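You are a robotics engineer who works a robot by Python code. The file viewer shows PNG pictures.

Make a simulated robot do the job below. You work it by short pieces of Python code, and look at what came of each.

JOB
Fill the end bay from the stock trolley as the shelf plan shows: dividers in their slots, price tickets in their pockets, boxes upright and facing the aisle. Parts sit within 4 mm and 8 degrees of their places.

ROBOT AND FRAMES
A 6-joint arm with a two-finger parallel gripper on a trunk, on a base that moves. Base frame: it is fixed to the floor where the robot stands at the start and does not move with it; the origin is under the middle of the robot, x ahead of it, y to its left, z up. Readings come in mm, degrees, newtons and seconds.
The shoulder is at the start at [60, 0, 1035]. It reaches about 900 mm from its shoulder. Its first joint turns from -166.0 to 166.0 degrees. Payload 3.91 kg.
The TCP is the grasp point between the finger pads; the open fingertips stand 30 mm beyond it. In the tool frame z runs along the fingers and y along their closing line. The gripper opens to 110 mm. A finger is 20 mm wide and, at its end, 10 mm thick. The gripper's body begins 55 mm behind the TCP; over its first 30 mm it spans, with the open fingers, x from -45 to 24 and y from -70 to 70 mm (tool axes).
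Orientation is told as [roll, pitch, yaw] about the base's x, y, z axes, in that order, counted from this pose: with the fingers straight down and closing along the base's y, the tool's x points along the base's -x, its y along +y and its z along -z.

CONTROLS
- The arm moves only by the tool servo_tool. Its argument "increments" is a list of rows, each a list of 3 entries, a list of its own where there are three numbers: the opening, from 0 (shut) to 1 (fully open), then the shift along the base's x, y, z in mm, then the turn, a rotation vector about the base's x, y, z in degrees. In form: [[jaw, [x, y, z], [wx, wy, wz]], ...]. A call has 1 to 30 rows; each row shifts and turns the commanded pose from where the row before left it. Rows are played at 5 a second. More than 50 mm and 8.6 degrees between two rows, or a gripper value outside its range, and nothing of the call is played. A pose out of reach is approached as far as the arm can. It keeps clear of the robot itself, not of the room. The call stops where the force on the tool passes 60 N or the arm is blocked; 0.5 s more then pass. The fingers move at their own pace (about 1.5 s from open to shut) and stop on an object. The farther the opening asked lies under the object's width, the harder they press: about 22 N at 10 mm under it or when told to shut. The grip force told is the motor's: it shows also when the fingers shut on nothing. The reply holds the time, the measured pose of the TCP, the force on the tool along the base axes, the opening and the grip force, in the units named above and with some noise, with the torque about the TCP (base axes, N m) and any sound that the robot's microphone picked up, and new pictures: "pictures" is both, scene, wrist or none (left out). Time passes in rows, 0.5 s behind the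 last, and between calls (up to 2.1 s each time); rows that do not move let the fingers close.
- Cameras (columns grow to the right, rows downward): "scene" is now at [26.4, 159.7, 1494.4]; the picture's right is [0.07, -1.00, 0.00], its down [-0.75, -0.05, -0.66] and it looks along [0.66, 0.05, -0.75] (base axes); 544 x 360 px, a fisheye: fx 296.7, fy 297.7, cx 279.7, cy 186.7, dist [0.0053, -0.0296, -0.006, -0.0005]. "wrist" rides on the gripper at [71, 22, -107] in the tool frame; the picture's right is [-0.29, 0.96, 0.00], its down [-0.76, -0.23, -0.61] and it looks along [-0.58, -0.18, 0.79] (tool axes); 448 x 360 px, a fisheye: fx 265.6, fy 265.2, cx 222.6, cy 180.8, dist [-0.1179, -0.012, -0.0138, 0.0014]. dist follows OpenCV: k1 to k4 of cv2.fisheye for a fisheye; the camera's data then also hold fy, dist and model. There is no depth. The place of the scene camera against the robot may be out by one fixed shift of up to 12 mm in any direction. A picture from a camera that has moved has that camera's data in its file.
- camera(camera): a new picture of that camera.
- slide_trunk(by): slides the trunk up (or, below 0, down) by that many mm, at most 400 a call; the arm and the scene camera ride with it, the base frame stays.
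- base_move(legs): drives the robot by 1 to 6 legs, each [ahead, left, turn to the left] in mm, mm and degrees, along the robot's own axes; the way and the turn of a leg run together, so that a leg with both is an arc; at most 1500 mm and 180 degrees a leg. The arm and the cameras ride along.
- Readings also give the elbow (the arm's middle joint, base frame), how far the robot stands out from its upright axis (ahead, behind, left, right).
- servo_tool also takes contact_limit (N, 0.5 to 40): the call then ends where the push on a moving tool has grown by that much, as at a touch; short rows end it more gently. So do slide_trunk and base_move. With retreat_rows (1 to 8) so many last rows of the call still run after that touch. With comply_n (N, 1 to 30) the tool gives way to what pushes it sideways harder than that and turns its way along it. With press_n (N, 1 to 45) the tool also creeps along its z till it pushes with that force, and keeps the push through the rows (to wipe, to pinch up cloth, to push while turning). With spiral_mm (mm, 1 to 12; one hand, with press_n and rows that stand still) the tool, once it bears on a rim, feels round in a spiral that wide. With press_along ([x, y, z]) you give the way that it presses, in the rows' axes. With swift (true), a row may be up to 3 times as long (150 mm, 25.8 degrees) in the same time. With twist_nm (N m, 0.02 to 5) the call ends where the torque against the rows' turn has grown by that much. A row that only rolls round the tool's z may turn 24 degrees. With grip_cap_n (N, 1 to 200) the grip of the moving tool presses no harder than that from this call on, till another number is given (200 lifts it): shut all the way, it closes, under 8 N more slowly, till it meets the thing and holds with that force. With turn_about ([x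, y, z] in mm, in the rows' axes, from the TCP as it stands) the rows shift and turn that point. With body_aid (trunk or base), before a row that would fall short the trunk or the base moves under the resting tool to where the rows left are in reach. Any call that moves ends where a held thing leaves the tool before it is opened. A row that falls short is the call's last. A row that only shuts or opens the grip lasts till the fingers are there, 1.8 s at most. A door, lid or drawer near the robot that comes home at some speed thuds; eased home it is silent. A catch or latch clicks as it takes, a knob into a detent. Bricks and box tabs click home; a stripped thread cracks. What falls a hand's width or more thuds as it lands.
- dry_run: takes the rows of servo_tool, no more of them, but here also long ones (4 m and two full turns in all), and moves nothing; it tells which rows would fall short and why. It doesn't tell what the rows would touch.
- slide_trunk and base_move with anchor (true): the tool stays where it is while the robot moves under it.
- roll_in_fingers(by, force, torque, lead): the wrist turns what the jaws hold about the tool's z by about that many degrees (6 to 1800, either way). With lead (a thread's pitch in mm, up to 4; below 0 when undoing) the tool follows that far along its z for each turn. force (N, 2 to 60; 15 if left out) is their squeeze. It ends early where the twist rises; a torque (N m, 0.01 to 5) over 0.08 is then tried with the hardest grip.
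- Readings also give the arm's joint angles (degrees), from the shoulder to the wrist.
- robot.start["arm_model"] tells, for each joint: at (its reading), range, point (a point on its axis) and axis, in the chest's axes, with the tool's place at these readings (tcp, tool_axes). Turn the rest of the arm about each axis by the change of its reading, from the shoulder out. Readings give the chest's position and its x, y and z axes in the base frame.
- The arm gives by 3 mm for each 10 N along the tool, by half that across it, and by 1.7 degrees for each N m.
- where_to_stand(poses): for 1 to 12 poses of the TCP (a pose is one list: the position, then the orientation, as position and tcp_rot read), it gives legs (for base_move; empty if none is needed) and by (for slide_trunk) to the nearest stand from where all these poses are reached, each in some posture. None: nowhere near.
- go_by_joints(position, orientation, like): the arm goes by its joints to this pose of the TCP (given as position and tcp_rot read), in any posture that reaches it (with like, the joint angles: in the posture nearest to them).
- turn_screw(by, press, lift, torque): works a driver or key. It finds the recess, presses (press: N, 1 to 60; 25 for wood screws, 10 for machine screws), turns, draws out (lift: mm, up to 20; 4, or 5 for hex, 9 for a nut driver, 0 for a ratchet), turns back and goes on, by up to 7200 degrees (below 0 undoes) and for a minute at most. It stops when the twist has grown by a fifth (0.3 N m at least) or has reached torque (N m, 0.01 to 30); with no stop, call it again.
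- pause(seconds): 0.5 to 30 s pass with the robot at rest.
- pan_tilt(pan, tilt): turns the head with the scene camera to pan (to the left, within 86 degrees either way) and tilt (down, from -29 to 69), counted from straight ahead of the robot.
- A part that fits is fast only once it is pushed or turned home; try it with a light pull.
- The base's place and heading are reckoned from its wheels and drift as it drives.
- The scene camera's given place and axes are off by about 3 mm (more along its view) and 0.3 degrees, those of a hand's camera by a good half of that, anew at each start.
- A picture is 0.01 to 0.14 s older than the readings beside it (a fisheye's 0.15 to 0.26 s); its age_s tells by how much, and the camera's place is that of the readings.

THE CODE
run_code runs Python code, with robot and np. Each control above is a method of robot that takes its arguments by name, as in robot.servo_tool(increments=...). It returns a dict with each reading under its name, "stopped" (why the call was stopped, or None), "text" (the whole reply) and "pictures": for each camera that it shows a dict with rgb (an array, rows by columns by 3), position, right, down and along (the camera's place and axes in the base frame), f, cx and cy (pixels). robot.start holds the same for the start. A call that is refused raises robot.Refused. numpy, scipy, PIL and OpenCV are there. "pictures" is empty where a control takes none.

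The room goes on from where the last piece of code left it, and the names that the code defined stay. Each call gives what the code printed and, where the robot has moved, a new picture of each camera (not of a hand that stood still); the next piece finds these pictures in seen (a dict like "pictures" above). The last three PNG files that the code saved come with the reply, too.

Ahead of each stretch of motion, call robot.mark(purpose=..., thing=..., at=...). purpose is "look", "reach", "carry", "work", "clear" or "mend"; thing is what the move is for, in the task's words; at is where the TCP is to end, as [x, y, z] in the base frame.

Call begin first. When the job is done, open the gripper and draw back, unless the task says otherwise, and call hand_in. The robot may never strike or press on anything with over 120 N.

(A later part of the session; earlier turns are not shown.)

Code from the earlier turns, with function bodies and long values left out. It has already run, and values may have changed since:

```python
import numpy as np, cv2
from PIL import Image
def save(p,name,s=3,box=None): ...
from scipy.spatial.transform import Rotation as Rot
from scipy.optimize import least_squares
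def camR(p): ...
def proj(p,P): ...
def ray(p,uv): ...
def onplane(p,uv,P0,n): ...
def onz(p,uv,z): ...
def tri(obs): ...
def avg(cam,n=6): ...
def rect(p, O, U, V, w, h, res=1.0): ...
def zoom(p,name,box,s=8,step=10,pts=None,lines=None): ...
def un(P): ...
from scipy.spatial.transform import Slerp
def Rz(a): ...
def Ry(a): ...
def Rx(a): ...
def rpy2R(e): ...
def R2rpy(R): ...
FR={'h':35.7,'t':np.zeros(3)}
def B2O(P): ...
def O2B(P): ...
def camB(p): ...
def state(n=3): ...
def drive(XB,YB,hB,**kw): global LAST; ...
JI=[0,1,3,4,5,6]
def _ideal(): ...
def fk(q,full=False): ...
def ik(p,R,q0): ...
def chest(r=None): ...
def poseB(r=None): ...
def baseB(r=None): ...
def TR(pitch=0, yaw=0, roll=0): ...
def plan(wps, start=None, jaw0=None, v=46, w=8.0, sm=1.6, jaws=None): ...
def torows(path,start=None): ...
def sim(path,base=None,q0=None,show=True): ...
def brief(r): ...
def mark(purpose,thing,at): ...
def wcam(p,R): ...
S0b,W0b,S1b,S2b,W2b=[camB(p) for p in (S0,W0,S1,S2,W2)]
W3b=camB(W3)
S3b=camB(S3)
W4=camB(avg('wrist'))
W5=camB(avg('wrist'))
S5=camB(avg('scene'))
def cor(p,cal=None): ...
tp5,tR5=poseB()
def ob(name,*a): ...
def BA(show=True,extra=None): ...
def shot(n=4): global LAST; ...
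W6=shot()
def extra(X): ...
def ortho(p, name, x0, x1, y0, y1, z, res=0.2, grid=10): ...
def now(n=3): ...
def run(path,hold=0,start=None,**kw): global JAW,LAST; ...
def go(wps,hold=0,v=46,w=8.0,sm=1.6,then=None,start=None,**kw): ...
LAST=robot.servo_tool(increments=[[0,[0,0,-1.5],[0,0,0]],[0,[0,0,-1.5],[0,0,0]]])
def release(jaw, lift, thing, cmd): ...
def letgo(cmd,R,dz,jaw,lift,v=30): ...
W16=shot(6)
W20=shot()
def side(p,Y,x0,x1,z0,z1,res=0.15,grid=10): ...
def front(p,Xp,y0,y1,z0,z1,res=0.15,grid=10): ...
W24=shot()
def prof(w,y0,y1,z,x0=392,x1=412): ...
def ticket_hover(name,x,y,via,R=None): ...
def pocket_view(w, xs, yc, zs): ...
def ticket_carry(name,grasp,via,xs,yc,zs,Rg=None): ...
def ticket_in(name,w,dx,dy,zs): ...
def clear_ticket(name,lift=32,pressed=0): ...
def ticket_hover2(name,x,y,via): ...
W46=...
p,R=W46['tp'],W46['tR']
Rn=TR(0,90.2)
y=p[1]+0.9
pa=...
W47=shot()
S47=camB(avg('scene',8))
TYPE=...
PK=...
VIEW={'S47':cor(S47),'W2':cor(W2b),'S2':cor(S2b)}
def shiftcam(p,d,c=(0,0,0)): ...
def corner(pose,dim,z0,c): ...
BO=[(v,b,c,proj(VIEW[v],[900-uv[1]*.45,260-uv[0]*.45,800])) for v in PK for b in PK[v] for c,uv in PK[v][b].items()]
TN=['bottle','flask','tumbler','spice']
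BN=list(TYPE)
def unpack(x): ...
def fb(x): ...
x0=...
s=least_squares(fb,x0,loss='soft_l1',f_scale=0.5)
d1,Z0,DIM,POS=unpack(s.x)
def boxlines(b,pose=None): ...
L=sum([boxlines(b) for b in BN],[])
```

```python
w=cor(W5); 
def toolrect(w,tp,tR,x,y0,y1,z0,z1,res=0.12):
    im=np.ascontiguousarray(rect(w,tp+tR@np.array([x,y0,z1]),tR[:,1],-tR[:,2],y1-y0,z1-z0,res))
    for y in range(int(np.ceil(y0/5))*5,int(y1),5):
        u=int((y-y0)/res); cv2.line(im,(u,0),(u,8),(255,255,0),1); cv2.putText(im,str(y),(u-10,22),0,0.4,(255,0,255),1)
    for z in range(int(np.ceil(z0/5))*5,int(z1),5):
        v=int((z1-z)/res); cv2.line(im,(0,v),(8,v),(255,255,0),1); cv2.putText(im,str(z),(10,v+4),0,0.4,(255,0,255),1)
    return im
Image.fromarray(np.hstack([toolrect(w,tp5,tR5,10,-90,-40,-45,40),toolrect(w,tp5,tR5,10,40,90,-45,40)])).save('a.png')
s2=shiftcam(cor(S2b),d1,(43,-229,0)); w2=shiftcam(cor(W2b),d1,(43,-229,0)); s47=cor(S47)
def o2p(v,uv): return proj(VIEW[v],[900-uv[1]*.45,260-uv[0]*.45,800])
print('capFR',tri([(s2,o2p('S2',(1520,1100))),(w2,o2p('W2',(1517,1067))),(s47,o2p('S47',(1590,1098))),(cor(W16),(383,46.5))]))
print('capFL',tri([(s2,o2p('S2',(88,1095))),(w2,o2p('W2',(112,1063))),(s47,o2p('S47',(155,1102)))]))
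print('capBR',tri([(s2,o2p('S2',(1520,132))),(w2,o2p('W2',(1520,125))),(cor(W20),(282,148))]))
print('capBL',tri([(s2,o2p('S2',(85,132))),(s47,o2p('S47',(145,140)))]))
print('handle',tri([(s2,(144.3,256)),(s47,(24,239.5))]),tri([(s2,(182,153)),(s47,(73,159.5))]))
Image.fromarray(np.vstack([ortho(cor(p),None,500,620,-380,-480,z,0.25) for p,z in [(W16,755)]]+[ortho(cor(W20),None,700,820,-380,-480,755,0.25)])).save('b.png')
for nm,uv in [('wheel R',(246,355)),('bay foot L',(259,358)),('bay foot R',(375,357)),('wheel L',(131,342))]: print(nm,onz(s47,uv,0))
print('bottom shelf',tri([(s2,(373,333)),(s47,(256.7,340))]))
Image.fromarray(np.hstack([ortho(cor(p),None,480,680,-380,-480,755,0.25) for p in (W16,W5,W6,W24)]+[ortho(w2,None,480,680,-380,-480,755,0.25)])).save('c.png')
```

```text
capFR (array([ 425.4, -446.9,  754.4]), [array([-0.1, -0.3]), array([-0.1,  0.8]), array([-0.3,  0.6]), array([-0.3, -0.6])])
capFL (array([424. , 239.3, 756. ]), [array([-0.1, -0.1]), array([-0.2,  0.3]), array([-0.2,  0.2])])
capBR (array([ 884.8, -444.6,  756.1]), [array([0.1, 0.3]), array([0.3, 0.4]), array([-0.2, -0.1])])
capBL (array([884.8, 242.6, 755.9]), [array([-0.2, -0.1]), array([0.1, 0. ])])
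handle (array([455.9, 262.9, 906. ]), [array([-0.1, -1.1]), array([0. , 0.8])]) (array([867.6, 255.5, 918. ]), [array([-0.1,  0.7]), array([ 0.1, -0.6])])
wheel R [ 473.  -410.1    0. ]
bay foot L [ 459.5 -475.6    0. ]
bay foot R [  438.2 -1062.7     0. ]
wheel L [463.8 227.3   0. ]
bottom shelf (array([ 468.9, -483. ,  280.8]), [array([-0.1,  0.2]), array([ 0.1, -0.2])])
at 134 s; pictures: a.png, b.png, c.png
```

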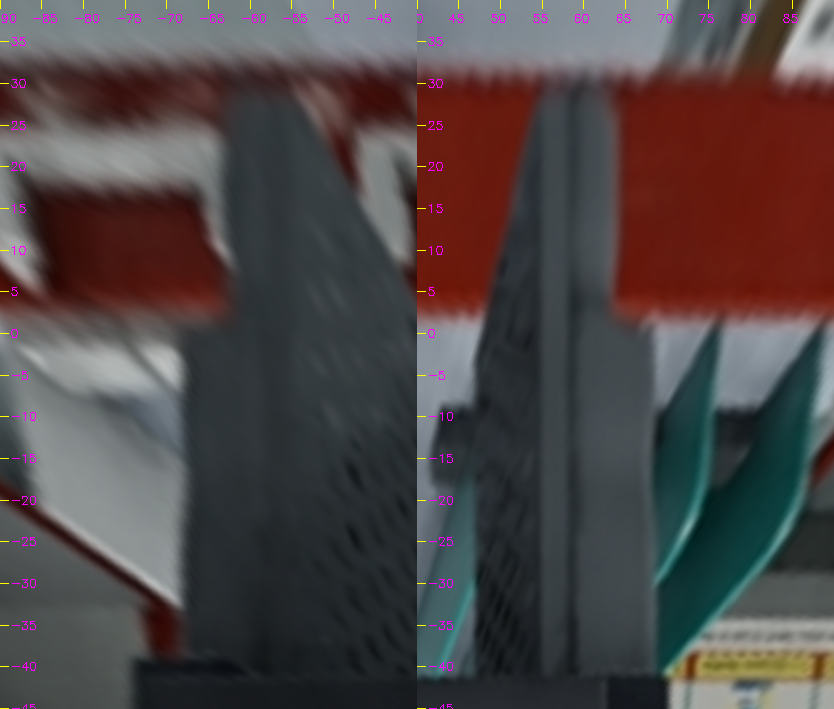

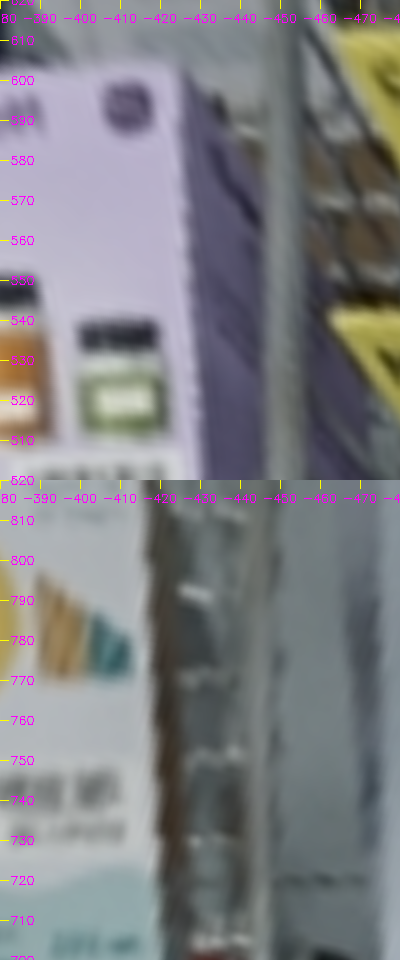

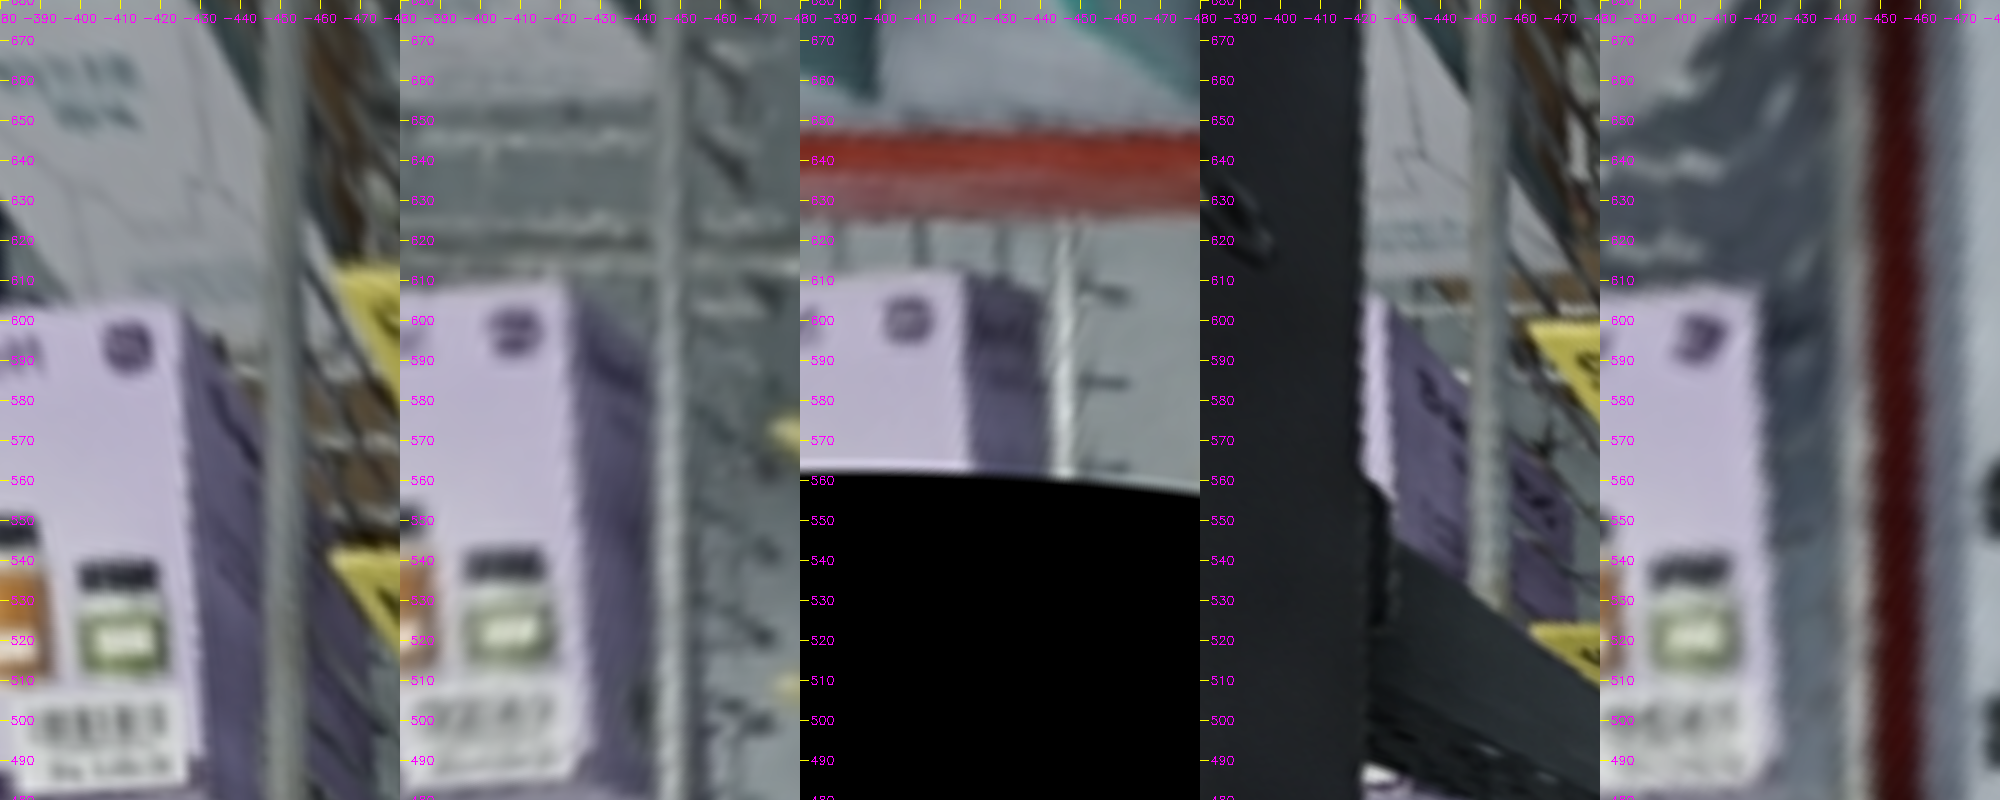

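```python
LANE={'spice':(0,-719.6),'bottle':(0,-839.3),'black':(0,-959.2),'green':(1,-719.6),'red':(1,-839.3),'amber':(1,-959.2)}
NAME={'spice':'Spice Jars','bottle':'School Bottle','black':'Black Flask','green':'Green Tumbler','red':'Red Flask','amber':'Amber Tumbler'}
PROD={'B1':'bottle','B2':'black','B3':'amber','B4':'spice','B5':'green','B6':'red','F1':'red','F2':'green','F3':'bottle','F4':'amber','F5':'black','F6':'spice'}
ZS=[738.3,1048.5]; XR=[419.8,619.8]
def job(b,rear,beta,h,d=None,pose=None):
    W_,H_,D_=DIM[TYPE[b]]; x,y,yaw=POS[b] if pose is None else pose; lv,yl=LANE[PROD[b]]
    d=5 if d is None else d
    J=dict(b=b,rear=rear,beta=beta,h=h,d=d,W=W_,H=H_,D=D_,lv=lv,name=NAME[PROD[b]]+' box')
    J['g']=np.array([x,y,Z0+D_-d])+Rz(yaw)@[h-H_/2,0,0]; J['Rg']=TR(-beta,yaw)
    J['hov']=J['g']-62*J['Rg'][:,2]; J['open']=min(1,(W_+8)/110)
    xf=XR[lv]+4+(D_+6 if rear else 0)
    J['p']=np.array([xf+d,yl,ZS[lv]+h]); J['Rp']=TR(90-beta,0.2); J['over']=J['p']+[0,0,72]
    return J
def mixR(A,B,t): return Slerp([0,1],Rot.from_matrix([A,B]))([t]).as_matrix()[0]
def carry_wps(J):
    g,p=J['g'],J['p']; Rg,Rp=J['Rg'],J['Rp']; wps=[(g+[0,0,30],None,0,25),(g+[-5,0,100],None)]
    if J['lv']==0:
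        xm=min(465,p[0]); ym=min(g[1]-60,-470)
        wps+=[((xm+10,ym,915),mixR(Rg,Rp,0.45)),((xm,max(p[1]+25,min(ym-130,p[1]+120)),J['over'][2]+10),Rp),(J['over'],Rp)]
    else:
        ym=min(g[1]-60,-450)
        wps+=[((465,ym,1000),mixR(Rg,Rp,0.45)),((505,p[1]+70,J['over'][2]-20),Rp),((min(p[0]-40,580),p[1]+10,J['over'][2]+6),Rp),(J['over'],Rp)]
    return wps
def check(J,base,verbose=False):
    q0=[0,35,0,80,0,60,0]
    pa=[(J['hov'],J['Rg'],0),(J['g'],J['Rg'],0)]+plan(carry_wps(J),start=(J['g'],J['Rg']),jaw0=0)+[(J['p'],J['Rp'],0),(J['p']-70*J['Rp'][:,2],J['Rp'],0)]
    o=sim(pa,base=np.array(base,float),q0=q0,show=verbose); Q=np.array([a[0][JI] for a in o])
    print(J['b'],'n',len(pa),'err %.0f'%max(a[1] for a in o),'lim',set(sum([a[2] for a in o],[])),'J4 %.0f..%.0f J6 %.0f..%.0f'%(Q[:,2].min(),Q[:,2].max(),Q[:,4].min(),Q[:,4].max()),'maxstep %.0f'%np.abs(np.diff(Q[1:-2],axis=0)).max(),'pick',Q[1].round(),'place',Q[-2].round())
for base in [(105,-440,0,1035)]:
    for a in [('F6',1,20,95),('F5',1,20,100),('F4',1,20,105),('F3',1,20,110),('F2',1,15,110),('B6',1,12,108),('B5',0,-5,100),('B4',0,-12,86),('B3',0,-22,98)]: check(job(*a),base)
```

```text
F6 n 23 err 0 lim {6} J4 78..140 J6 8..68 maxstep 65 pick [-9. 63. 81.  2. 57.  3.] place [  62.   60.  112.  115.   67. -173.]
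F5 n 25 err 0 lim set() J4 66..131 J6 12..70 maxstep 50 pick [-21.  67.  71.   8.  61.  15.] place [  74.   72.   66.   87.   65. -134.]
F4 n 32 err 0 lim set() J4 22..124 J6 37..74 maxstep 17 pick [-34.  71.  61.  10.  67.  21.] place [ 56.  57.  34.  67.  58. -78.]
F3 n 27 err 0 lim set() J4 42..134 J6 11..80 maxstep 64 pick [-41.  77.  46.  14.  73.  35.] place [  70.   62.   93.   99.   63. -153.]
F2 n 32 err 0 lim set() J4 18..127 J6 30..89 maxstep 21 pick [-49.  87.  22.  10.  82.  42.] place [  39.   28.   85.   95.   38. -109.]
B6 n 30 err 0 lim set() J4 11..128 J6 27..94 maxstep 23 pick [-6. 89. 17.  1. 86.  3.] place [  50.   40.   68.   90.   48. -104.]
B5 n 27 err 0 lim set() J4 43..139 J6 2..70 maxstep 80 pick [-16.  77.  43.  -2.  55.  17.] place [  47.   28.  102.  124.   63. -141.]
B4 n 28 err 0 lim {3, 4, 6} J4 34..153 J6 11..108 maxstep 48 pick [-26.  81.  34.  -6.  54.  28.] place [  77.   83.  104. -259.  103.  173.]
B3 n 34 err 0 lim {4, 6} J4 25..148 J6 18..87 maxstep 27 pick [-37.  86.  25. -14.  50.  37.] place [  62.   60.   57. -237.   77.  235.]
at 134 s; pictures: none, as the robot has not moved
```

```python
LA=np.hypot(16.9,364.8); OA=np.degrees(np.arctan2(-16.9,364.8))-2.05; LB=np.hypot(336.4,25); OB_=np.degrees(np.arctan2(336.4,25))-(2.05+78.61)
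def aik(p,R,base):
    H=Rz(base[2]); p=H.T@(np.asarray(p)-[base[0],base[1],base[3]]); R=H.T@R
    wc=p-205*R[:,2]-[59.8,0,0]; q1=-np.degrees(np.arctan2(wc[1],wc[0])); r=np.hypot(wc[0],wc[1]); dd=np.hypot(r,wc[2])
    dc=min(dd,LA+LB-0.01); th=np.degrees(np.arctan2(r,wc[2]))
    a1=np.degrees(np.arccos(np.clip((LA**2+dc**2-LB**2)/(2*LA*dc),-1,1))); a2=np.degrees(np.arccos(np.clip((LB**2+dc**2-LA**2)/(2*LB*dc),-1,1)))
    q2=th-a1-OA; q4=th+a2-OB_-q2
    M=(Rz(-q1)@Ry(q2+q4)).T@R
    q6=np.degrees(np.arccos(np.clip(M[2,2],-1,1))); q5=np.degrees(np.arctan2(M[1,2],M[0,2])); q7=np.degrees(np.arctan2(M[2,1],-M[2,0]))
    return np.array([q1,q2,q4,q5,q6,q7]),dd
print(aik(*poseB(),baseB()),LAST['joint angles'])
def ev(path,base):
    o=[aik(p,R,base) for p,R,_ in path]; Q=np.array([a[0] for a in o]); D=np.array([a[1] for a in o]); return Q,D
def fullpath(J): return [(J['hov'],J['Rg'],0),(J['g'],J['Rg'],0)]+plan(carry_wps(J),start=(J['g'],J['Rg']),jaw0=0)+[(J['p'],J['Rp'],0),(J['p']-60*J['Rp'][:,2],J['Rp'],0)]
def summ(Q,D): return 'D %.0f..%.0f J4max %.0f J5 %.0f J6 %.0f..%.0f J7 %.0f step %.0f'%(D.min(),D.max(),Q[:,2].max(),np.abs(Q[:,3]).max(),Q[:,4].min(),Q[:,4].max(),np.abs(Q[:,5]).max(),np.abs(np.diff(Q[1:-2],axis=0)).max())
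for a in [('F6',1,20,95),('F5',1,20,100),('F3',1,20,110),('B4',0,-5,86)]:
    pa=fullpath(job(*a))
    for base in [(105,-400,0,760),(105,-400,0,840),(105,-400,0,920),(105,-330,0,840)]: print(a,base,summ(*ev(pa,base)))
```

```text
(array([  13.2,   32.3,   62.4,   -0.1,   85. , -103. ]), np.float64(567.879163163688)) [13.4, 32.4, 0.0, 62.3, 0.0, 85.1, -103.1]
('F6', 1, 20, 95) (105, -400, 0, 760) D 327..557 J4max 115 J5 85 J6 54..102 J7 118 step 15
('F6', 1, 20, 95) (105, -400, 0, 840) D 275..527 J4max 124 J5 94 J6 44..89 J7 135 step 19
('F6', 1, 20, 95) (105, -400, 0, 920) D 236..509 J4max 131 J5 102 J6 32..78 J7 150 step 26
('F6', 1, 20, 95) (105, -330, 0, 840) D 327..527 J4max 115 J5 88 J6 50..89 J7 128 step 15
('F5', 1, 20, 100) (105, -400, 0, 760) D 416..619 J4max 98 J5 73 J6 64..103 J7 99 step 14
('F5', 1, 20, 100) (105, -400, 0, 840) D 356..595 J4max 110 J5 76 J6 52..91 J7 110 step 16
('F5', 1, 20, 100) (105, -400, 0, 920) D 305..582 J4max 119 J5 81 J6 38..81 J7 123 step 21
('F5', 1, 20, 100) (105, -330, 0, 840) D 385..662 J4max 104 J5 74 J6 56..90 J7 105 step 14
('F3', 1, 20, 110) (105, -400, 0, 760) D 397..650 J4max 102 J5 78 J6 61..109 J7 108 step 16
('F3', 1, 20, 110) (105, -400, 0, 840) D 339..625 J4max 113 J5 83 J6 49..97 J7 121 step 20
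('F3', 1, 20, 110) (105, -400, 0, 920) D 290..610 J4max 122 J5 89 J6 36..88 J7 133 step 26
('F3', 1, 20, 110) (105, -330, 0, 840) D 378..587 J4max 105 J5 79 J6 54..93 J7 114 step 16
('B4', 0, -5, 86) (105, -400, 0, 760) D 247..700 J4max 129 J5 103 J6 50..108 J7 145 step 23
('B4', 0, -5, 86) (105, -400, 0, 840) D 204..674 J4max 137 J5 105 J6 35..95 J7 159 step 25
('B4', 0, -5, 86) (105, -400, 0, 920) D 167..657 J4max 143 J5 108 J6 17..95 J7 171 step 34
('B4', 0, -5, 86) (105, -330, 0, 840) D 260..653 J4max 127 J5 102 J6 38..94 J7 150 step 19
at 134 s; pictures: none, as the robot has not moved
```

```python
def ok(Q,D): return D.max()<=680 and Q[:,2].max()<=140 and np.abs(Q[:,3]).max()<=140 and Q[:,4].min()>=25 and Q[:,4].max()<=108 and np.abs(Q[:,5]).max()<=160
def ranges(a,zt,X=105):
    pa=fullpath(job(*a)); pa=pa[:2]+pa[2:-2:2]+pa[-3:]; ys=[y for y in range(-560,-100,15) if ok(*ev(pa,(X,y,0,zt)))]
    return (min(ys),max(ys)) if ys else None
for a in [('F6',1,20,95),('F5',1,20,100),('F3',1,20,110),('B4',0,0,86),('B4',0,-10,86),('B2',0,-10,90),('B2',0,-25,90),('B1',0,-10,100),('B1',0,-22,100)]:
    print(a,[(z,ranges(a,z)) for z in (780,840,900)])
for a in [('F4',1,20,105),('F2',1,18,110),('F1',1,18,100),('F1',0,0,90),('F1',0,-15,90),('F2',0,0,100),('B6',1,12,108),('B6',0,0,90),('B5',0,0,100),('B5',0,-10,100),('B3',0,-10,98),('B3',0,-22,98)]:
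    print(a,[(z,ranges(a,z)) for z in (900,960,1020,1080)])
```

```text
('F6', 1, 20, 95) [(780, (-545, -110)), (840, (-515, -110)), (900, (-470, -110))]
('F5', 1, 20, 100) [(780, (-560, -335)), (840, (-560, -320)), (900, (-560, -305))]
('F3', 1, 20, 110) [(780, (-410, -215)), (840, (-485, -200)), (900, (-500, -185))]
('B4', 0, 0, 86) [(780, (-290, -110)), (840, (-350, -110)), (900, (-365, -110))]
('B4', 0, -10, 86) [(780, (-395, -110)), (840, (-380, -110)), (900, (-260, -110))]
('B2', 0, -10, 90) [(780, None), (840, None), (900, None)]
('B2', 0, -25, 90) [(780, None), (840, None), (900, None)]
('B1', 0, -10, 100) [(780, None), (840, None), (900, None)]
('B1', 0, -22, 100) [(780, (-185, -170)), (840, None), (900, None)]
('F4', 1, 20, 105) [(900, (-560, -530)), (960, (-560, -485)), (1020, (-560, -455)), (1080, (-455, -425))]
('F2', 1, 18, 110) [(900, (-410, -290)), (960, (-410, -245)), (1020, (-410, -215)), (1080, (-365, -185))]
('F1', 1, 18, 100) [(900, None), (960, None), (1020, None), (1080, None)]
('F1', 0, 0, 90) [(900, (-350, -305)), (960, (-365, -275)), (1020, None), (1080, None)]
('F1', 0, -15, 90) [(900, (-395, -275)), (960, None), (1020, None), (1080, None)]
('F2', 0, 0, 100) [(900, (-485, -185)), (960, (-470, -155)), (1020, None), (1080, None)]
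('B6', 1, 12, 108) [(900, None), (960, None), (1020, None), (1080, None)]
('B6', 0, 0, 90) [(900, (-560, -305)), (960, (-530, -275)), (1020, (-305, -245)), (1080, None)]
('B5', 0, 0, 100) [(900, (-530, -185)), (960, (-470, -155)), (1020, (-275, -125)), (1080, (-155, -110))]
('B5', 0, -10, 100) [(900, (-485, -170)), (960, (-275, -140)), (1020, (-170, -125)), (1080, (-110, -110))]
('B3', 0, -10, 98) [(900, None), (960, None), (1020, None), (1080, None)]
('B3', 0, -22, 98) [(900, None), (960, None), (1020, None), (1080, None)]
at 134 s; pictures: none, as the robot has not moved
```

```python
def AB(x0,x1,y0,y1,z0,z1): return (np.array([(x0+x1)/2,(y0+y1)/2,(z0+z1)/2]),np.abs(np.array([x1-x0,y1-y0,z1-z0]))/2,np.eye(3))
STAT={'upper':AB(596,800,-480,-1040,994,1062),'lower':AB(396,800,-480,-1040,684,738),'back':AB(795,840,-478,-1045,0,1450),'plan':AB(905,915,-15,-470,895,1200),
'tr_f':AB(418,430,245,-450,680,755),'tr_b':AB(879,890,245,-450,680,757),'tr_r':AB(418,890,-442,-450,680,753),'tr_l':AB(418,890,236,245,680,753),'handle':AB(440,890,243,278,890,930),'hpost1':AB(418,470,238,270,750,900),'hpost2':AB(855,890,238,270,750,900)}
for lv in (0,1):
    x=409+200*lv; z=ZS[lv]
    for i,y in enumerate((-659.5,-779.2,-899.2,-1019)): STAT['div%d%d'%(lv,i)]=AB(x,x+180,y+2,y-2,z,z+60)
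    STAT['tick%d'%lv]=AB(x-10,x-6,-683,-996,z-25,z+32); STAT['rail%d'%lv]=AB(x-6,x+11,-660,-1019,z,z+12)
def trolley_obb(b):
    W_,H_,D_=DIM[TYPE[b]]; x,y,a=POS[b]; return (np.array([x,y,Z0+D_/2]),np.array([H_,W_,D_])/2,Rz(a))
def shelf_obb(J): return (J['p']+[-J['d']+J['D']/2,0,-J['h']+J['H']/2],np.array([J['D'],J['W'],J['H']])/2,np.eye(3))
def gridpts(x0,x1,y0,y1,z0,z1,s=14):
    ax=[np.linspace(a,b,max(2,int(abs(b-a)/s)+2)) for a,b in ((x0,x1),(y0,y1),(z0,z1))]
    G=np.stack(np.meshgrid(*ax,indexing='ij'),-1); m=np.zeros(G.shape[:3],bool); m[[0,-1]]=1; m[:,[0,-1]]=1; m[:,:,[0,-1]]=1
    return G[m]
def handpts(wd):
    P=[]
    for sg in (1,-1): P+=[gridpts(-10,10,sg*wd/2,sg*(wd/2+9.5),3,30,7),gridpts(-11,11,sg*wd/2,sg*(wd/2+14),-55,3,10)]
    m=max(60,wd/2+17); P+=[gridpts(-45,24,-m,m,-85,-55),gridpts(-26,26,-59,59,-115,-85),gridpts(62,95,8,40,-133,-100),gridpts(-33,33,-36,36,-240,-115,20)]
    return np.vstack(P)
def sdist(P,o):
    q=np.abs((P-o[0])@o[2])-o[1]; return np.linalg.norm(np.maximum(q,0),axis=1)+np.minimum(q.max(1),0)
def heldpts(J):
    P=gridpts(-J['d'],J['D']-J['d'],-J['W']/2,J['W']/2,-J['h'],J['H']-J['h'],10); return P@TR(90-J['beta'],0)
def clearance(path,obs,P):
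    best={}
    pp=[]
    for (a,Ra,_),(b,Rb,_) in zip(path[:-1],path[1:]): pp+=[(a,Ra),((a+b)/2,mixR(Ra,Rb,.5))]
    pp.append(path[-1][:2])
    for i,(p,R) in enumerate(pp):
        Wd=p+P@R.T
        for k,o in obs.items():
            if np.linalg.norm(np.maximum(np.abs((p-o[0])@o[2])-o[1],0))>330: continue
            d=sdist(Wd,o).min()
            if d<best.get(k,(1e9,))[0]: best[k]=(d,i/2)
    return {k:'%.0f@%.0f'%v for k,v in best.items() if v[0]<16}
def job(b,rear,beta,h,d=None,pose=None):
    W_,H_,D_=DIM[TYPE[b]]; x,y,yaw=POS[b] if pose is None else pose; lv,yl=LANE[PROD[b]]
    d=5 if d is None else d
    J=dict(b=b,rear=rear,beta=beta,h=h,d=d,W=W_,H=H_,D=D_,lv=lv,name=NAME[PROD[b]]+' box')
    J['g']=np.array([x,y,Z0+D_-d])+Rz(yaw)@[h-H_/2,0,0]; J['Rg']=TR(-beta,yaw)
    J['hov']=J['g']-62*J['Rg'][:,2]; J['open']=min(1,(W_+8)/110)
    xf=XR[lv]+4+(D_+6 if rear else 0)
    J['p']=np.array([xf+d,yl,ZS[lv]+h]); J['Rp']=TR(90-beta,0.2)
    J['over']=J['p']+([0,0,48] if lv else [0,0,76])+([0,0,0] if rear else [-7,0,0])
    return J
def carry_wps(J):
    g,p,ov=J['g'],J['p'],J['over']; Rg,Rp=J['Rg'],J['Rp']; wps=[(g+[0,0,30],None,0,25),(g+[-4,0,105],None)]
    if J['lv']==0:
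        xm=470 if J['rear'] else 400
        ym=min(g[1]-90,-440)
        wps+=[((xm+20,ym,925),mixR(Rg,Rp,0.4)),((xm,min(ym-150,-620),ov[2]+12),mixR(Rg,Rp,0.93)),((xm+5,p[1]+12,ov[2]+4),Rp),(ov,Rp)]
    else:
        ym=min(max(g[1]-150,-400),g[1])
        wps+=[((530,ym,1030),mixR(Rg,Rp,0.45)),((500,-540,ov[2]-25),mixR(Rg,Rp,0.9)),((505,p[1]+35,ov[2]+3),Rp),((540,p[1],ov[2]+3),Rp),(ov,Rp)]
    return wps
def obstacles(done,skip):
    o=dict(STAT); o.update({b:trolley_obb(b) for b in BN if b not in done and b!=skip}); o.update({'s'+b:shelf_obb(J) for b,J in done.items()}); return o
def test(J,base,done,base2=None):
    c=plan(carry_wps(J),start=(J['g'],J['Rg']),jaw0=0); obs=obstacles(done,J['b'])
    pre=[(J['hov'],J['Rg'],0),(J['g'],J['Rg'],0)]; end=[(J['p']+[0,0,22],J['Rp'],0),(J['p']+[0,0,1],J['Rp'],0)]
    if base2 is None: Q,D=ev(pre+c+end,base); s=summ(Q,D)
    else: s=summ(*ev(pre+c[:6],base))+' | '+summ(*ev(c[-7:]+end,base2))
    print(J['b'],len(c),s,'\n    pick',clearance(pre,obs,handpts(J['open']*110)),'hand',clearance(c[3:]+end,obs,handpts(J['W'])),'box',clearance(c[4:]+end,obs,heldpts(J)))
ORDER=[(('F4',1,20,105),(105,-490,0,1035),None),(('B6',1,10,116),(110,-365,0,960),None),(('F2',1,18,110),(110,-365,0,960),None),(('B5',0,0,100),(110,-365,0,960),None),(('F1',0,-5,90),(110,-365,0,960),None),(('B3',0,-8,98),(110,-365,0,960),None),
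(('F5',1,20,100),(110,-365,0,830),None),(('F3',1,20,110),(110,-365,0,830),None),(('F6',1,22,96),(110,-365,0,830),None),(('B2',0,0,90),(110,-120,0,830),(110,-370,0,830)),(('B1',0,0,100),(110,-50,0,830),(110,-260,0,830)),(('B4',0,0,86),(110,-260,0,830),None)]
done={}
for a,b1,b2 in ORDER:
    J=job(*a); test(J,b1,done,b2); done[a[0]]=J
```

```text
F4 29 D 292..629 J4max 121 J5 73 J6 25..79 J7 97 step 34 
    pick {'F3': '6@1'} hand {} box {'upper': '-12@26', 'div12': '12@20'}
B6 27 D 351..683 J4max 110 J5 80 J6 42..95 J7 92 step 18 
    pick {'plan': '14@0', 'tr_r': '6@1', 'B5': '10@1'} hand {'tick1': '13@25'} box {'upper': '-12@24', 'div11': '6@18', 'div12': '14@20'}
F2 28 D 357..636 J4max 109 J5 72 J6 41..87 J7 85 step 20 
    pick {'F1': '14@1', 'F3': '9@1'} hand {} box {'upper': '-12@25', 'div10': '12@18'}
B5 23 D 311..621 J4max 118 J5 104 J6 31..72 J7 116 step 22 
    pick {'B4': '4@1'} hand {} box {'upper': '-12@20', 'div10': '14@16', 'rail1': '4@20', 'sF2': '6@19'}
F1 31 D 261..659 J4max 127 J5 104 J6 9..77 J7 113 step 126 
    pick {'tr_l': '-1@1', 'handle': '2@0'} hand {} box {'upper': '-12@28', 'rail1': '4@28', 'div11': '6@24', 'sB6': '6@27', 'div12': '14@26'}
B3 32 D 262..677 J4max 127 J5 101 J6 9..78 J7 115 step 89 
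    pick {'B2': '12@1', 'B4': '15@1'} hand {} box {'upper': '-12@29', 'rail1': '4@28', 'div12': '15@24', 'sF4': '6@28'}
F5 23 D 338..631 J4max 113 J5 74 J6 51..93 J7 109 step 18 
    pick {'F6': '5@1'} hand {} box {'lower': '1@20', 'div02': '14@18', 'div03': '14@18'}
F3 25 D 342..604 J4max 112 J5 80 J6 52..97 J7 116 step 17 
    pick {} hand {} box {'lower': '1@22'}
F6 18 D 342..533 J4max 112 J5 87 J6 52..94 J7 127 step 16 
    pick {'tr_r': '2@1'} hand {} box {'lower': '1@15', 'div00': '9@14', 'div01': '8@14'}
B2 32 D 596..680 J4max 54 J5 1 J6 79..97 J7 15 step 6 | D 376..596 J4max 106 J5 92 J6 84..87 J7 131 step 11 
    pick {'B1': '7@1'} hand {} box {'lower': '1@29', 'rail0': '4@28', 'div02': '14@28', 'sF5': '6@28', 'div03': '14@28'}
B1 31 D 592..670 J4max 55 J5 1 J6 79..94 J7 21 step 6 | D 379..588 J4max 105 J5 93 J6 81..87 J7 126 step 11 
    pick {'tr_l': '3@1', 'handle': '4@0'} hand {} box {'lower': '1@28', 'rail0': '4@28', 'sF3': '6@27'}
B4 23 D 335..655 J4max 113 J5 95 J6 53..91 J7 137 step 15 
    pick {} hand {} box {'lower': '1@20', 'div00': '9@18', 'sF6': '6@19', 'rail0': '4@20', 'div01': '8@18'}
at 134 s; pictures: none, as the robot has not moved
```

```python
STAT['upper']=AB(596,800,-480,-1040,994,1048.4); STAT['rack']=AB(604,790,-490,-640,1048,1064)
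CW=dict(x1=530,z1=1030,f1=0.45,y2=-540,f2=0.9,x2=500)
def carry_wps(J):
    g,p,ov=J['g'],J['p'],J['over']; Rg,Rp=J['Rg'],J['Rp']; wps=[(g+[0,0,30],None,0,25),(g+[-4,0,105],None)]; c=J.get('cw',CW)
    if J['lv']==0:
        xm=470 if J['rear'] else 400
        ym=min(g[1]-90,-440)
        wps+=[((xm+20,ym,925),mixR(Rg,Rp,0.4)),((xm,min(ym-150,-620),ov[2]+12),mixR(Rg,Rp,0.93)),((xm+5,p[1]+12,ov[2]+4),Rp),(ov,Rp)]
    else:
        ym=min(-400,g[1]-30)
        wps+=[((c['x1'],ym,c['z1']),mixR(Rg,Rp,c['f1'])),((c['x2'],c['y2'],ov[2]-25),mixR(Rg,Rp,c['f2'])),((505,p[1]+35,ov[2]+3),Rp),((540,p[1],ov[2]+3),Rp),(ov,Rp)]
    return wps
import itertools
for a,base in [(('F1',0,0,90),(110,-365,0,940)),(('B3',0,-6,98),(110,-375,0,940)),(('F4',1,20,105),(105,-490,0,1035))]:
    J=job(*a); res=[]
    for x1,z1,f1,y2,f2 in itertools.product((510,),(1000,1070),(0.15,0.3,0.45),(-560,-620),(0.65,0.85)):
        J['cw']=dict(x1=x1,z1=z1,f1=f1,y2=y2,f2=f2,x2=485); c=plan(carry_wps(J),start=(J['g'],J['Rg']),jaw0=0); Q,D=ev(c,base)
        res.append((np.abs(np.diff(Q,axis=0)).max(),Q[:,4].min(),len(c),D.max(),J['cw']))
    res.sort(key=lambda t:t[0])
    for t in res[:4]: print(a[0],np.round(t[:4]),t[4])
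```

```text
F1 [ 13.  60.  32. 673.] {'x1': 510, 'z1': 1070, 'f1': 0.15, 'y2': -560, 'f2': 0.65, 'x2': 485}
F1 [ 13.  63.  31. 673.] {'x1': 510, 'z1': 1070, 'f1': 0.15, 'y2': -620, 'f2': 0.65, 'x2': 485}
F1 [ 13.  57.  32. 673.] {'x1': 510, 'z1': 1000, 'f1': 0.15, 'y2': -560, 'f2': 0.65, 'x2': 485}
F1 [ 13.  59.  31. 673.] {'x1': 510, 'z1': 1000, 'f1': 0.15, 'y2': -620, 'f2': 0.65, 'x2': 485}
B3 [ 14.  58.  32. 677.] {'x1': 510, 'z1': 1070, 'f1': 0.15, 'y2': -560, 'f2': 0.65, 'x2': 485}
B3 [ 14.  60.  31. 677.] {'x1': 510, 'z1': 1070, 'f1': 0.15, 'y2': -620, 'f2': 0.65, 'x2': 485}
B3 [ 14.  54.  33. 677.] {'x1': 510, 'z1': 1070, 'f1': 0.15, 'y2': -620, 'f2': 0.85, 'x2': 485}
B3 [ 14.  50.  34. 677.] {'x1': 510, 'z1': 1070, 'f1': 0.15, 'y2': -560, 'f2': 0.85, 'x2': 485}
F4 [ 12.  39.  29. 629.] {'x1': 510, 'z1': 1000, 'f1': 0.45, 'y2': -620, 'f2': 0.65, 'x2': 485}
F4 [ 12.  52.  29. 629.] {'x1': 510, 'z1': 1000, 'f1': 0.3, 'y2': -620, 'f2': 0.65, 'x2': 485}
F4 [ 13.  51.  29. 629.] {'x1': 510, 'z1': 1070, 'f1': 0.45, 'y2': -620, 'f2': 0.65, 'x2': 485}
F4 [ 13.  56.  29. 629.] {'x1': 510, 'z1': 1000, 'f1': 0.15, 'y2': -620, 'f2': 0.65, 'x2': 485}
at 134 s; pictures: none, as the robot has not moved
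```

```python
CW=dict(x1=500,z1=1020,f1=0.2,y2=-600,f2=0.65,x2=480)
done={}
for a,b1,b2 in ORDER[:6]:
    J=job(*a); test(J,b1,done,b2); done[a[0]]=J
done={}
s47=cor(S47); s5=cor(S5); s2=shiftcam(cor(S2b),d1,(43,-229,0)); w2=shiftcam(cor(W2b),d1,(43,-229,0)); w4=shiftcam(cor(W4),d1,(43,-229,0)); s3=shiftcam(cor(S3b),d1,(43,-229,0)); w3=shiftcam(cor(W3b),d1,(43,-229,0))
zoom(s47,'a.png',(105,0,330,170),6)
def patch(p,P,U,V,w,h,res): return rect(p,np.array(P)-np.array(U)*w/2-np.array(V)*h/2,U,V,w+res/2,h+res/2,res)
ims=[]
for b in BN:
    x,y,a=POS[b]; W_,H_,D_=DIM[TYPE[b]]; H=Rz(a)
    ims.append(np.vstack([patch(p,[x,y,Z0+D_],-H[:,1],-H[:,0],110,200,1) for p in (w2,w4,s2,s47)]))
Image.fromarray(np.hstack(ims)).save('b.png')
Image.fromarray(np.vstack([front(p,911,10,-470,880,1220,0.8,50) for p in (s47,s3,w3)])).save('c.png')
```

```text
F4 29 D 365..629 J4max 108 J5 72 J6 54..79 J7 95 step 14 
    pick {'F3': '6@1'} hand {} box {'upper': '1@26', 'div12': '12@20'}
B6 27 D 402..683 J4max 100 J5 80 J6 56..95 J7 89 step 15 
    pick {'plan': '14@0', 'tr_r': '6@1', 'B5': '10@1'} hand {'tick1': '13@25'} box {'upper': '1@24', 'div11': '5@18', 'div12': '14@20'}
F2 30 D 422..636 J4max 96 J5 71 J6 47..87 J7 85 step 10 
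    pick {'F1': '14@1', 'F3': '9@1'} hand {} box {'upper': '1@27', 'div10': '13@20'}
B5 25 D 370..621 J4max 107 J5 104 J6 55..72 J7 116 step 14 
    pick {'B4': '4@1'} hand {} box {'upper': '1@22', 'div10': '15@18', 'rail1': '4@22', 'sF2': '6@21'}
F1 31 D 352..659 J4max 110 J5 104 J6 50..77 J7 111 step 16 
    pick {'tr_l': '-1@1', 'handle': '2@0'} hand {} box {'upper': '1@28', 'rail1': '4@28', 'div11': '7@24', 'sB6': '6@27', 'div12': '14@26'}
B3 31 D 344..677 J4max 112 J5 99 J6 46..78 J7 102 step 15 
    pick {'B2': '12@1', 'B4': '15@1'} hand {} box {'upper': '1@28', 'rack': '15@12', 'rail1': '4@28', 'div12': '14@24', 'sF4': '6@27'}
at 134 s; pictures: a.png, b.png, c.png
```

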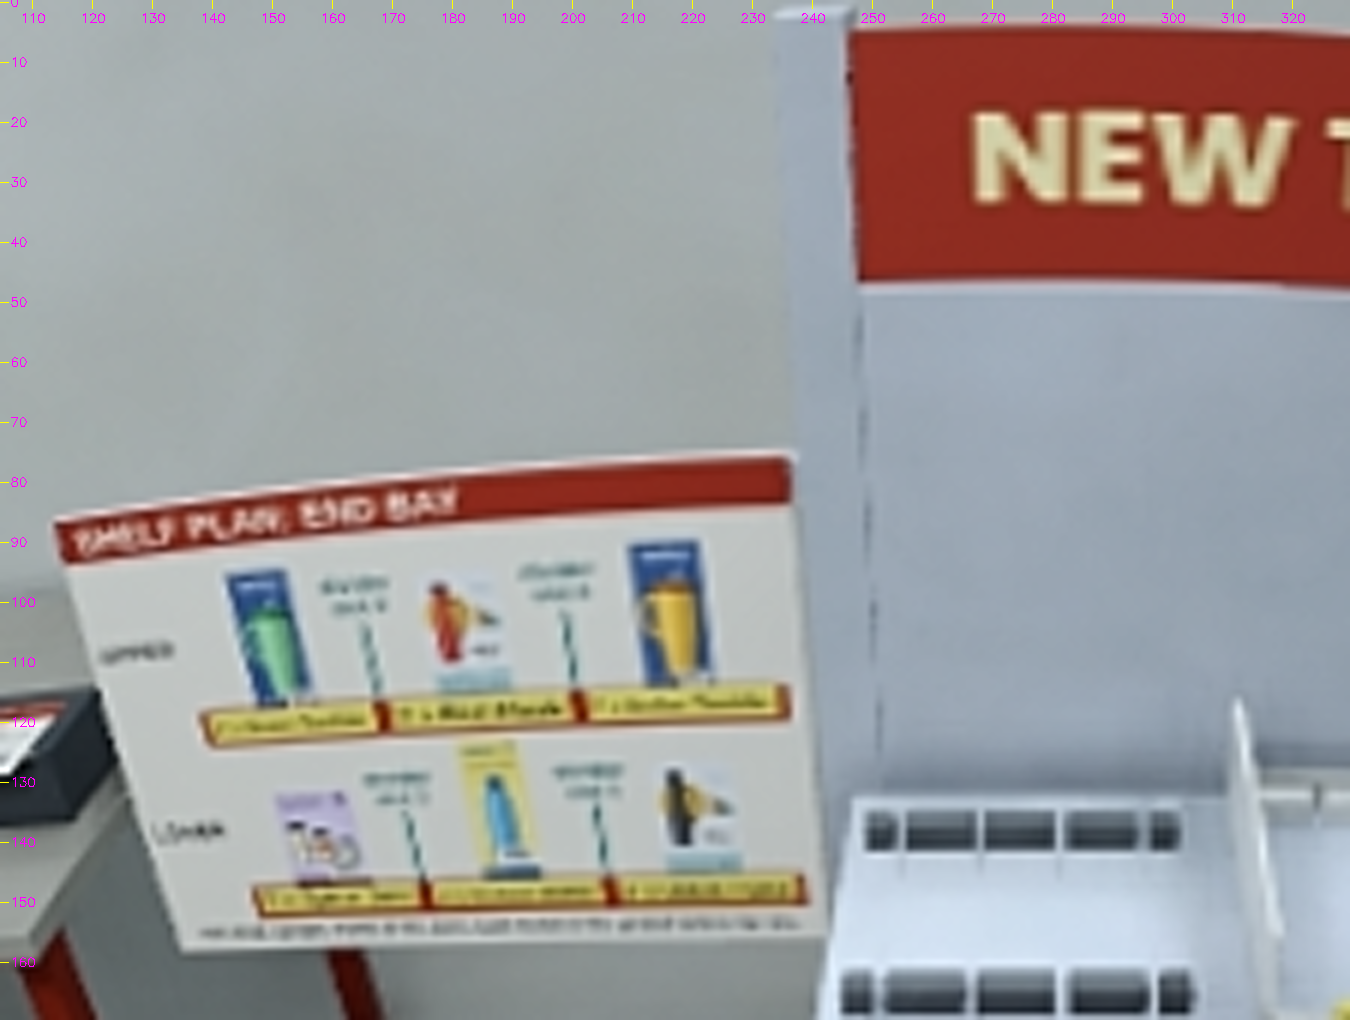

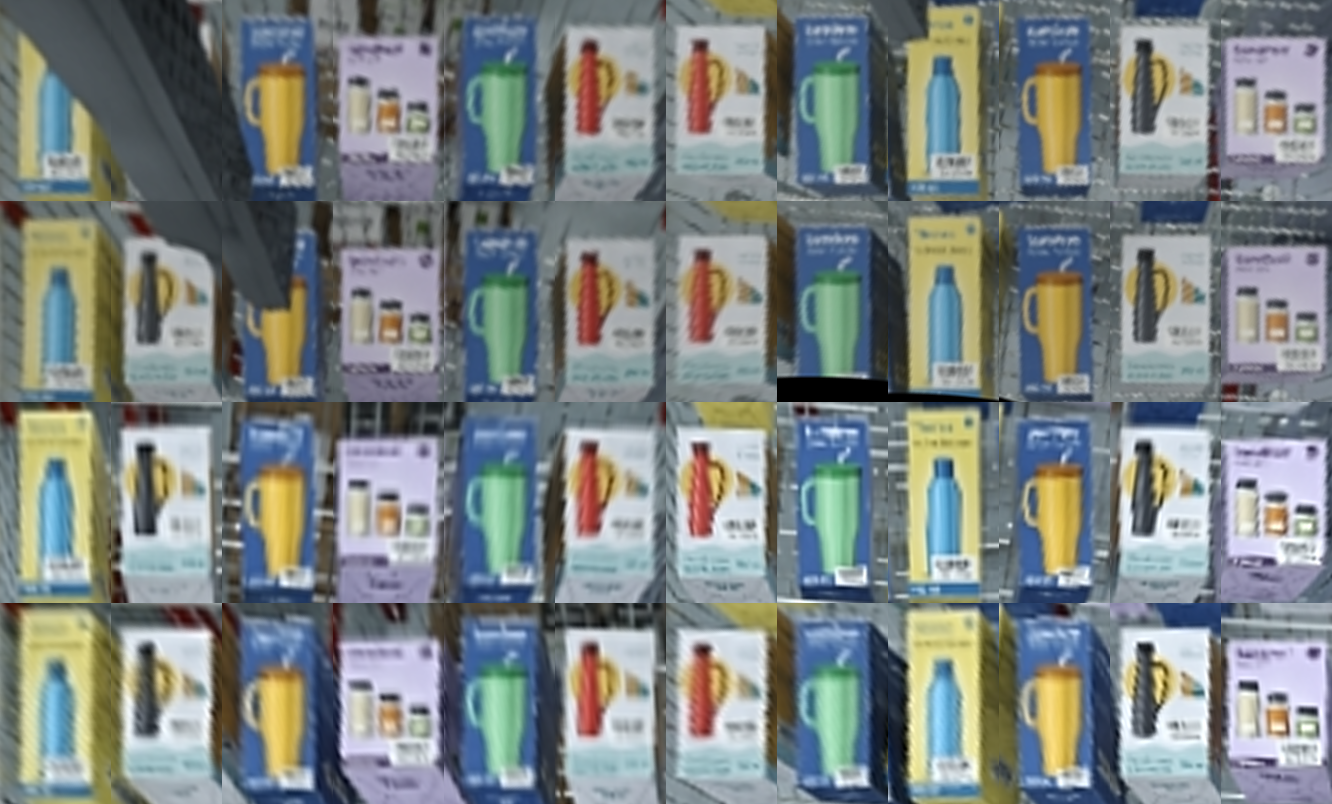

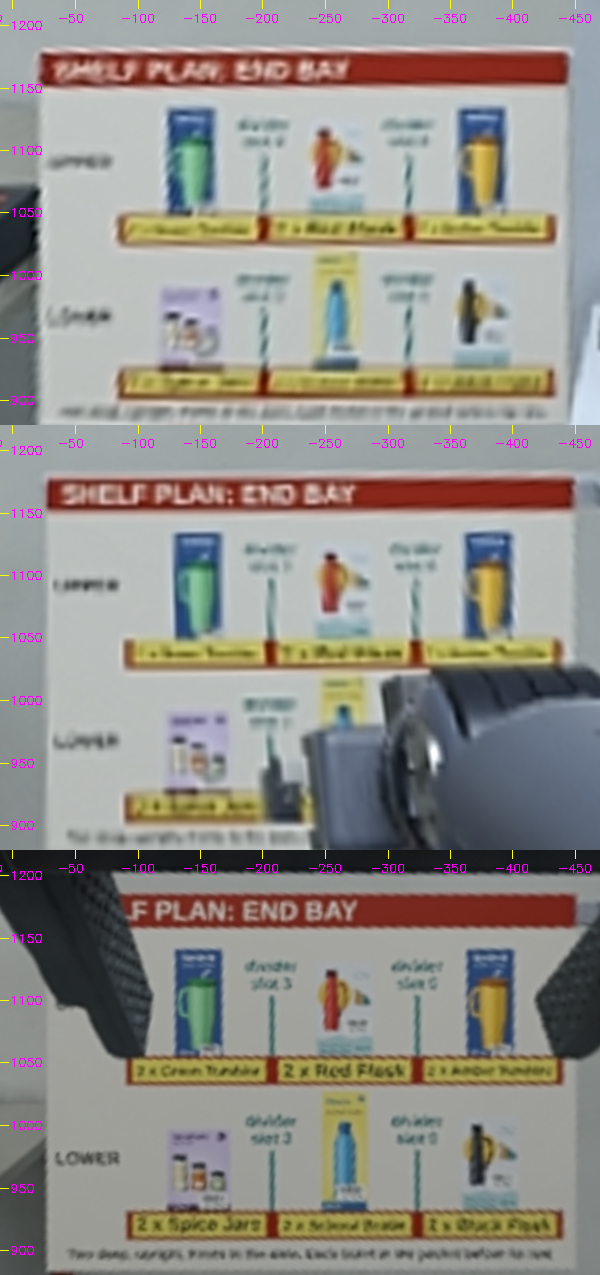

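```python
LM={}
def addlm(name,p,P,U,V,w,h,res=1.0): LM[name]=dict(P=np.array(P,float),U=np.array(U,float),V=np.array(V,float),w=w,h=h,res=res,T=patch(p,P,U,V,w,h,res))
for b in BN:
    x,y,a=POS[b]; W_,H_,D_=DIM[TYPE[b]]; H=Rz(a); src=s2 if b in('B1','B2','F3') else w2
    addlm(b,src,[x,y,Z0+D_],-H[:,1],-H[:,0],2*int(W_/2-2),2*int(H_/2-2))
for i,(y,z) in enumerate([(-150,1085),(-385,1085),(-150,960),(-385,960)]): addlm('plan%d'%i,s3 if i<2 else s47,[901,y,z],[0,-1,0],[0,0,-1],100,110)
for i,(y,z) in enumerate([(-150,1085),(-385,1085)]): addlm('plan%d'%i,s47,[901,y,z],[0,-1,0],[0,0,-1],100,110)
addlm('rackF',s47,[632,-560,1060],[0,-1,0],[-1,0,0],140,40)
addlm('strips',s47,[500,-560,748],[0,-1,0],[-1,0,0],190,160)
addlm('tU0',s47,[600.5,-719.6,1052],[0,-1,0],[0,0,-1],90,60)
addlm('tL0',s47,[400.5,-719.6,742],[0,-1,0],[0,0,-1],90,60)
for k,P in dict(capFL=(424,239.3,756),capFR=(425.4,-446.9,755),capBL=(884.8,242.6,756)).items(): addlm(k,s2,P,[0,-1,0],[-1,0,0],44,44)
STAT['plan']=AB(899,910,-15,-470,880,1185)
def feat(im,sg):
    a=cv2.GaussianBlur(im.astype(np.float32),(0,0),sg); return a/a.mean((0,1))
def match(p,L,m=14,sg=1.5):
    I=patch(p,L['P'],L['U'],L['V'],L['w']+2*m,L['h']+2*m,L['res'])
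    if (I.max(2)<4).mean()>0.03: return None
    c=cv2.matchTemplate(feat(I,sg),feat(L['T'],sg*0.6),cv2.TM_CCOEFF_NORMED); j,i=np.unravel_index(c.argmax(),c.shape)
    if not(0<i<c.shape[1]-1 and 0<j<c.shape[0]-1): return None
    du=i+0.5*(c[j,i-1]-c[j,i+1])/(c[j,i-1]-2*c[j,i]+c[j,i+1]); dv=j+0.5*(c[j-1,i]-c[j+1,i])/(c[j-1,i]-2*c[j,i]+c[j+1,i])
    return (du*L['res']-m)*L['U']+(dv*L['res']-m)*L['V'],c[j,i]
def localize(cams,apply=True,thr=0.8,m=18,skip=()):
    obs=[]
    for ci,p in enumerate(cams):
        for k,L in LM.items():
            if k in done or k in skip: continue
            r=match(p,L,m)
            if r and r[1]>thr: obs.append((ci,k,L['P'],proj(p,L['P']+r[0]),r))
    c=np.r_[baseB()[:2],0]
    def f(x):
        res=[]
        for ci,k,P,uv,_ in obs:
            q=shiftcam(cams[ci],x[:3],c); e=x[3+3*ci:6+3*ci]; R2=camR(q)@Rot.from_rotvec(e,degrees=True).as_matrix(); q['right'],q['down'],q['along']=R2.T
            res+=list((proj(q,P)-uv)/0.4)
        return np.r_[res,x[3:]/0.12,x[:3]/[15,15,1]]
    s=least_squares(f,np.zeros(3+3*len(cams)),loss='soft_l1'); d=s.x[:3]
    print('fix',np.round(s.x,2).tolist(),'n',len(obs),'rms px %.2f'%(0.4*np.sqrt(np.mean(s.fun[:2*len(obs)]**2))))
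    print('  ',[(ci,k,np.round(r[0],1).tolist(),round(float(r[1]),2)) for ci,k,P,uv,r in obs])
    if apply: fixframe(d,c)
    return d
def fixframe(d,c):
    # true B = Rz(d2)(B-c)+c+d
    H=Rz(d[2]); t0=c+[d[0],d[1],0]-H@c; hn=FR['h']-d[2]
    FR['t']=FR['t']-Rz(hn)@t0; FR['h']=hn
localize([s47],apply=False)
clear_ticket('Red Flask',34,1.5)
mark('reach','Amber Tumbler box',[510,-400,1010])
r=go([((560,-815,1135),TR(0,80),0.2),((455,-650,1020),TR(-4,0),0.73)])
r=drive(105,-490,0); brief(r)
```

```text
fix [0.1, -0.65, 0.02, -0.01, -0.04, 0.05] n 21 rms px 0.17
   [(0, 'B1', [-0.7, -0.9, -0.0], 0.96), (0, 'B2', [-0.2, -1.0, -0.0], 0.98), (0, 'B3', [0.1, 0.1, 0.0], 0.95), (0, 'B4', [-0.5, -1.6, -0.0], 0.94), (0, 'B5', [0.3, 0.3, 0.0], 0.97), (0, 'B6', [0.5, -0.3, 0.0], 0.98), (0, 'F1', [-1.2, -1.7, -0.0], 0.98), (0, 'F2', [-0.0, -0.8, -0.0], 0.97), (0, 'F3', [0.1, -0.3, -0.0], 0.96), (0, 'F4', [0.3, -0.3, 0.0], 0.98), (0, 'F5', [0.1, -0.8, 0.0], 0.98), (0, 'F6', [-0.0, -2.2, -0.0], 0.96), (0, 'plan0', [-0.0, 0.0, 0.1], 1.0), (0, 'plan1', [-0.0, 0.0, 0.1], 1.0), (0, 'plan2', [-0.0, 0.1, 0.0], 1.0), (0, 'plan3', [-0.0, 0.0, 0.0], 1.0), (0, 'rackF', [0.0, 0.0, -0.0], 1.0), (0, 'strips', [-0.0, -0.0, 0.0], 1.0), (0, 'tU0', [0.0, 0.0, -0.0], 0.99), (0, 'tL0', [0.0, 0.1, -0.1], 0.99), (0, 'capFL', [1.0, -5.0, 0.0], 0.84)]
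stop: None | p [ 600.  -839.1 1129.5] rpy [-0.2  0.2 90.3] | F [-0.1  0.1  0.4] w 14.9 gf 0.1 | q [  13.4   31.6   57.6    0.    90.6 -103.1] base [  50.4 -729.3    0.5 1034.9] {}
stop: None | p [ 455.  -649.1 1020.2] rpy [0.  4.1 0.1] | F [-0.1 -0.2  0.1] w 80.0 gf 0.1 | q [-11.7  16.6  98.1   1.   69.2  11.9] base [  50.4 -729.3    0.5 1034.9] {}
leg [ 55.6 239. ] -0.5
stop: None | p [ 509.9 -413.6 1019.9] rpy [ 0.   4.1 -0.5] | F [-0.5  0.6 -0.1] w 80.0 gf 0.0 | q [-11.6  16.6  98.1   1.   69.3  11.8] base [ 106.3 -490.8    0.1 1033.5] {}
at 140 s; pictures: scene, wrist
```

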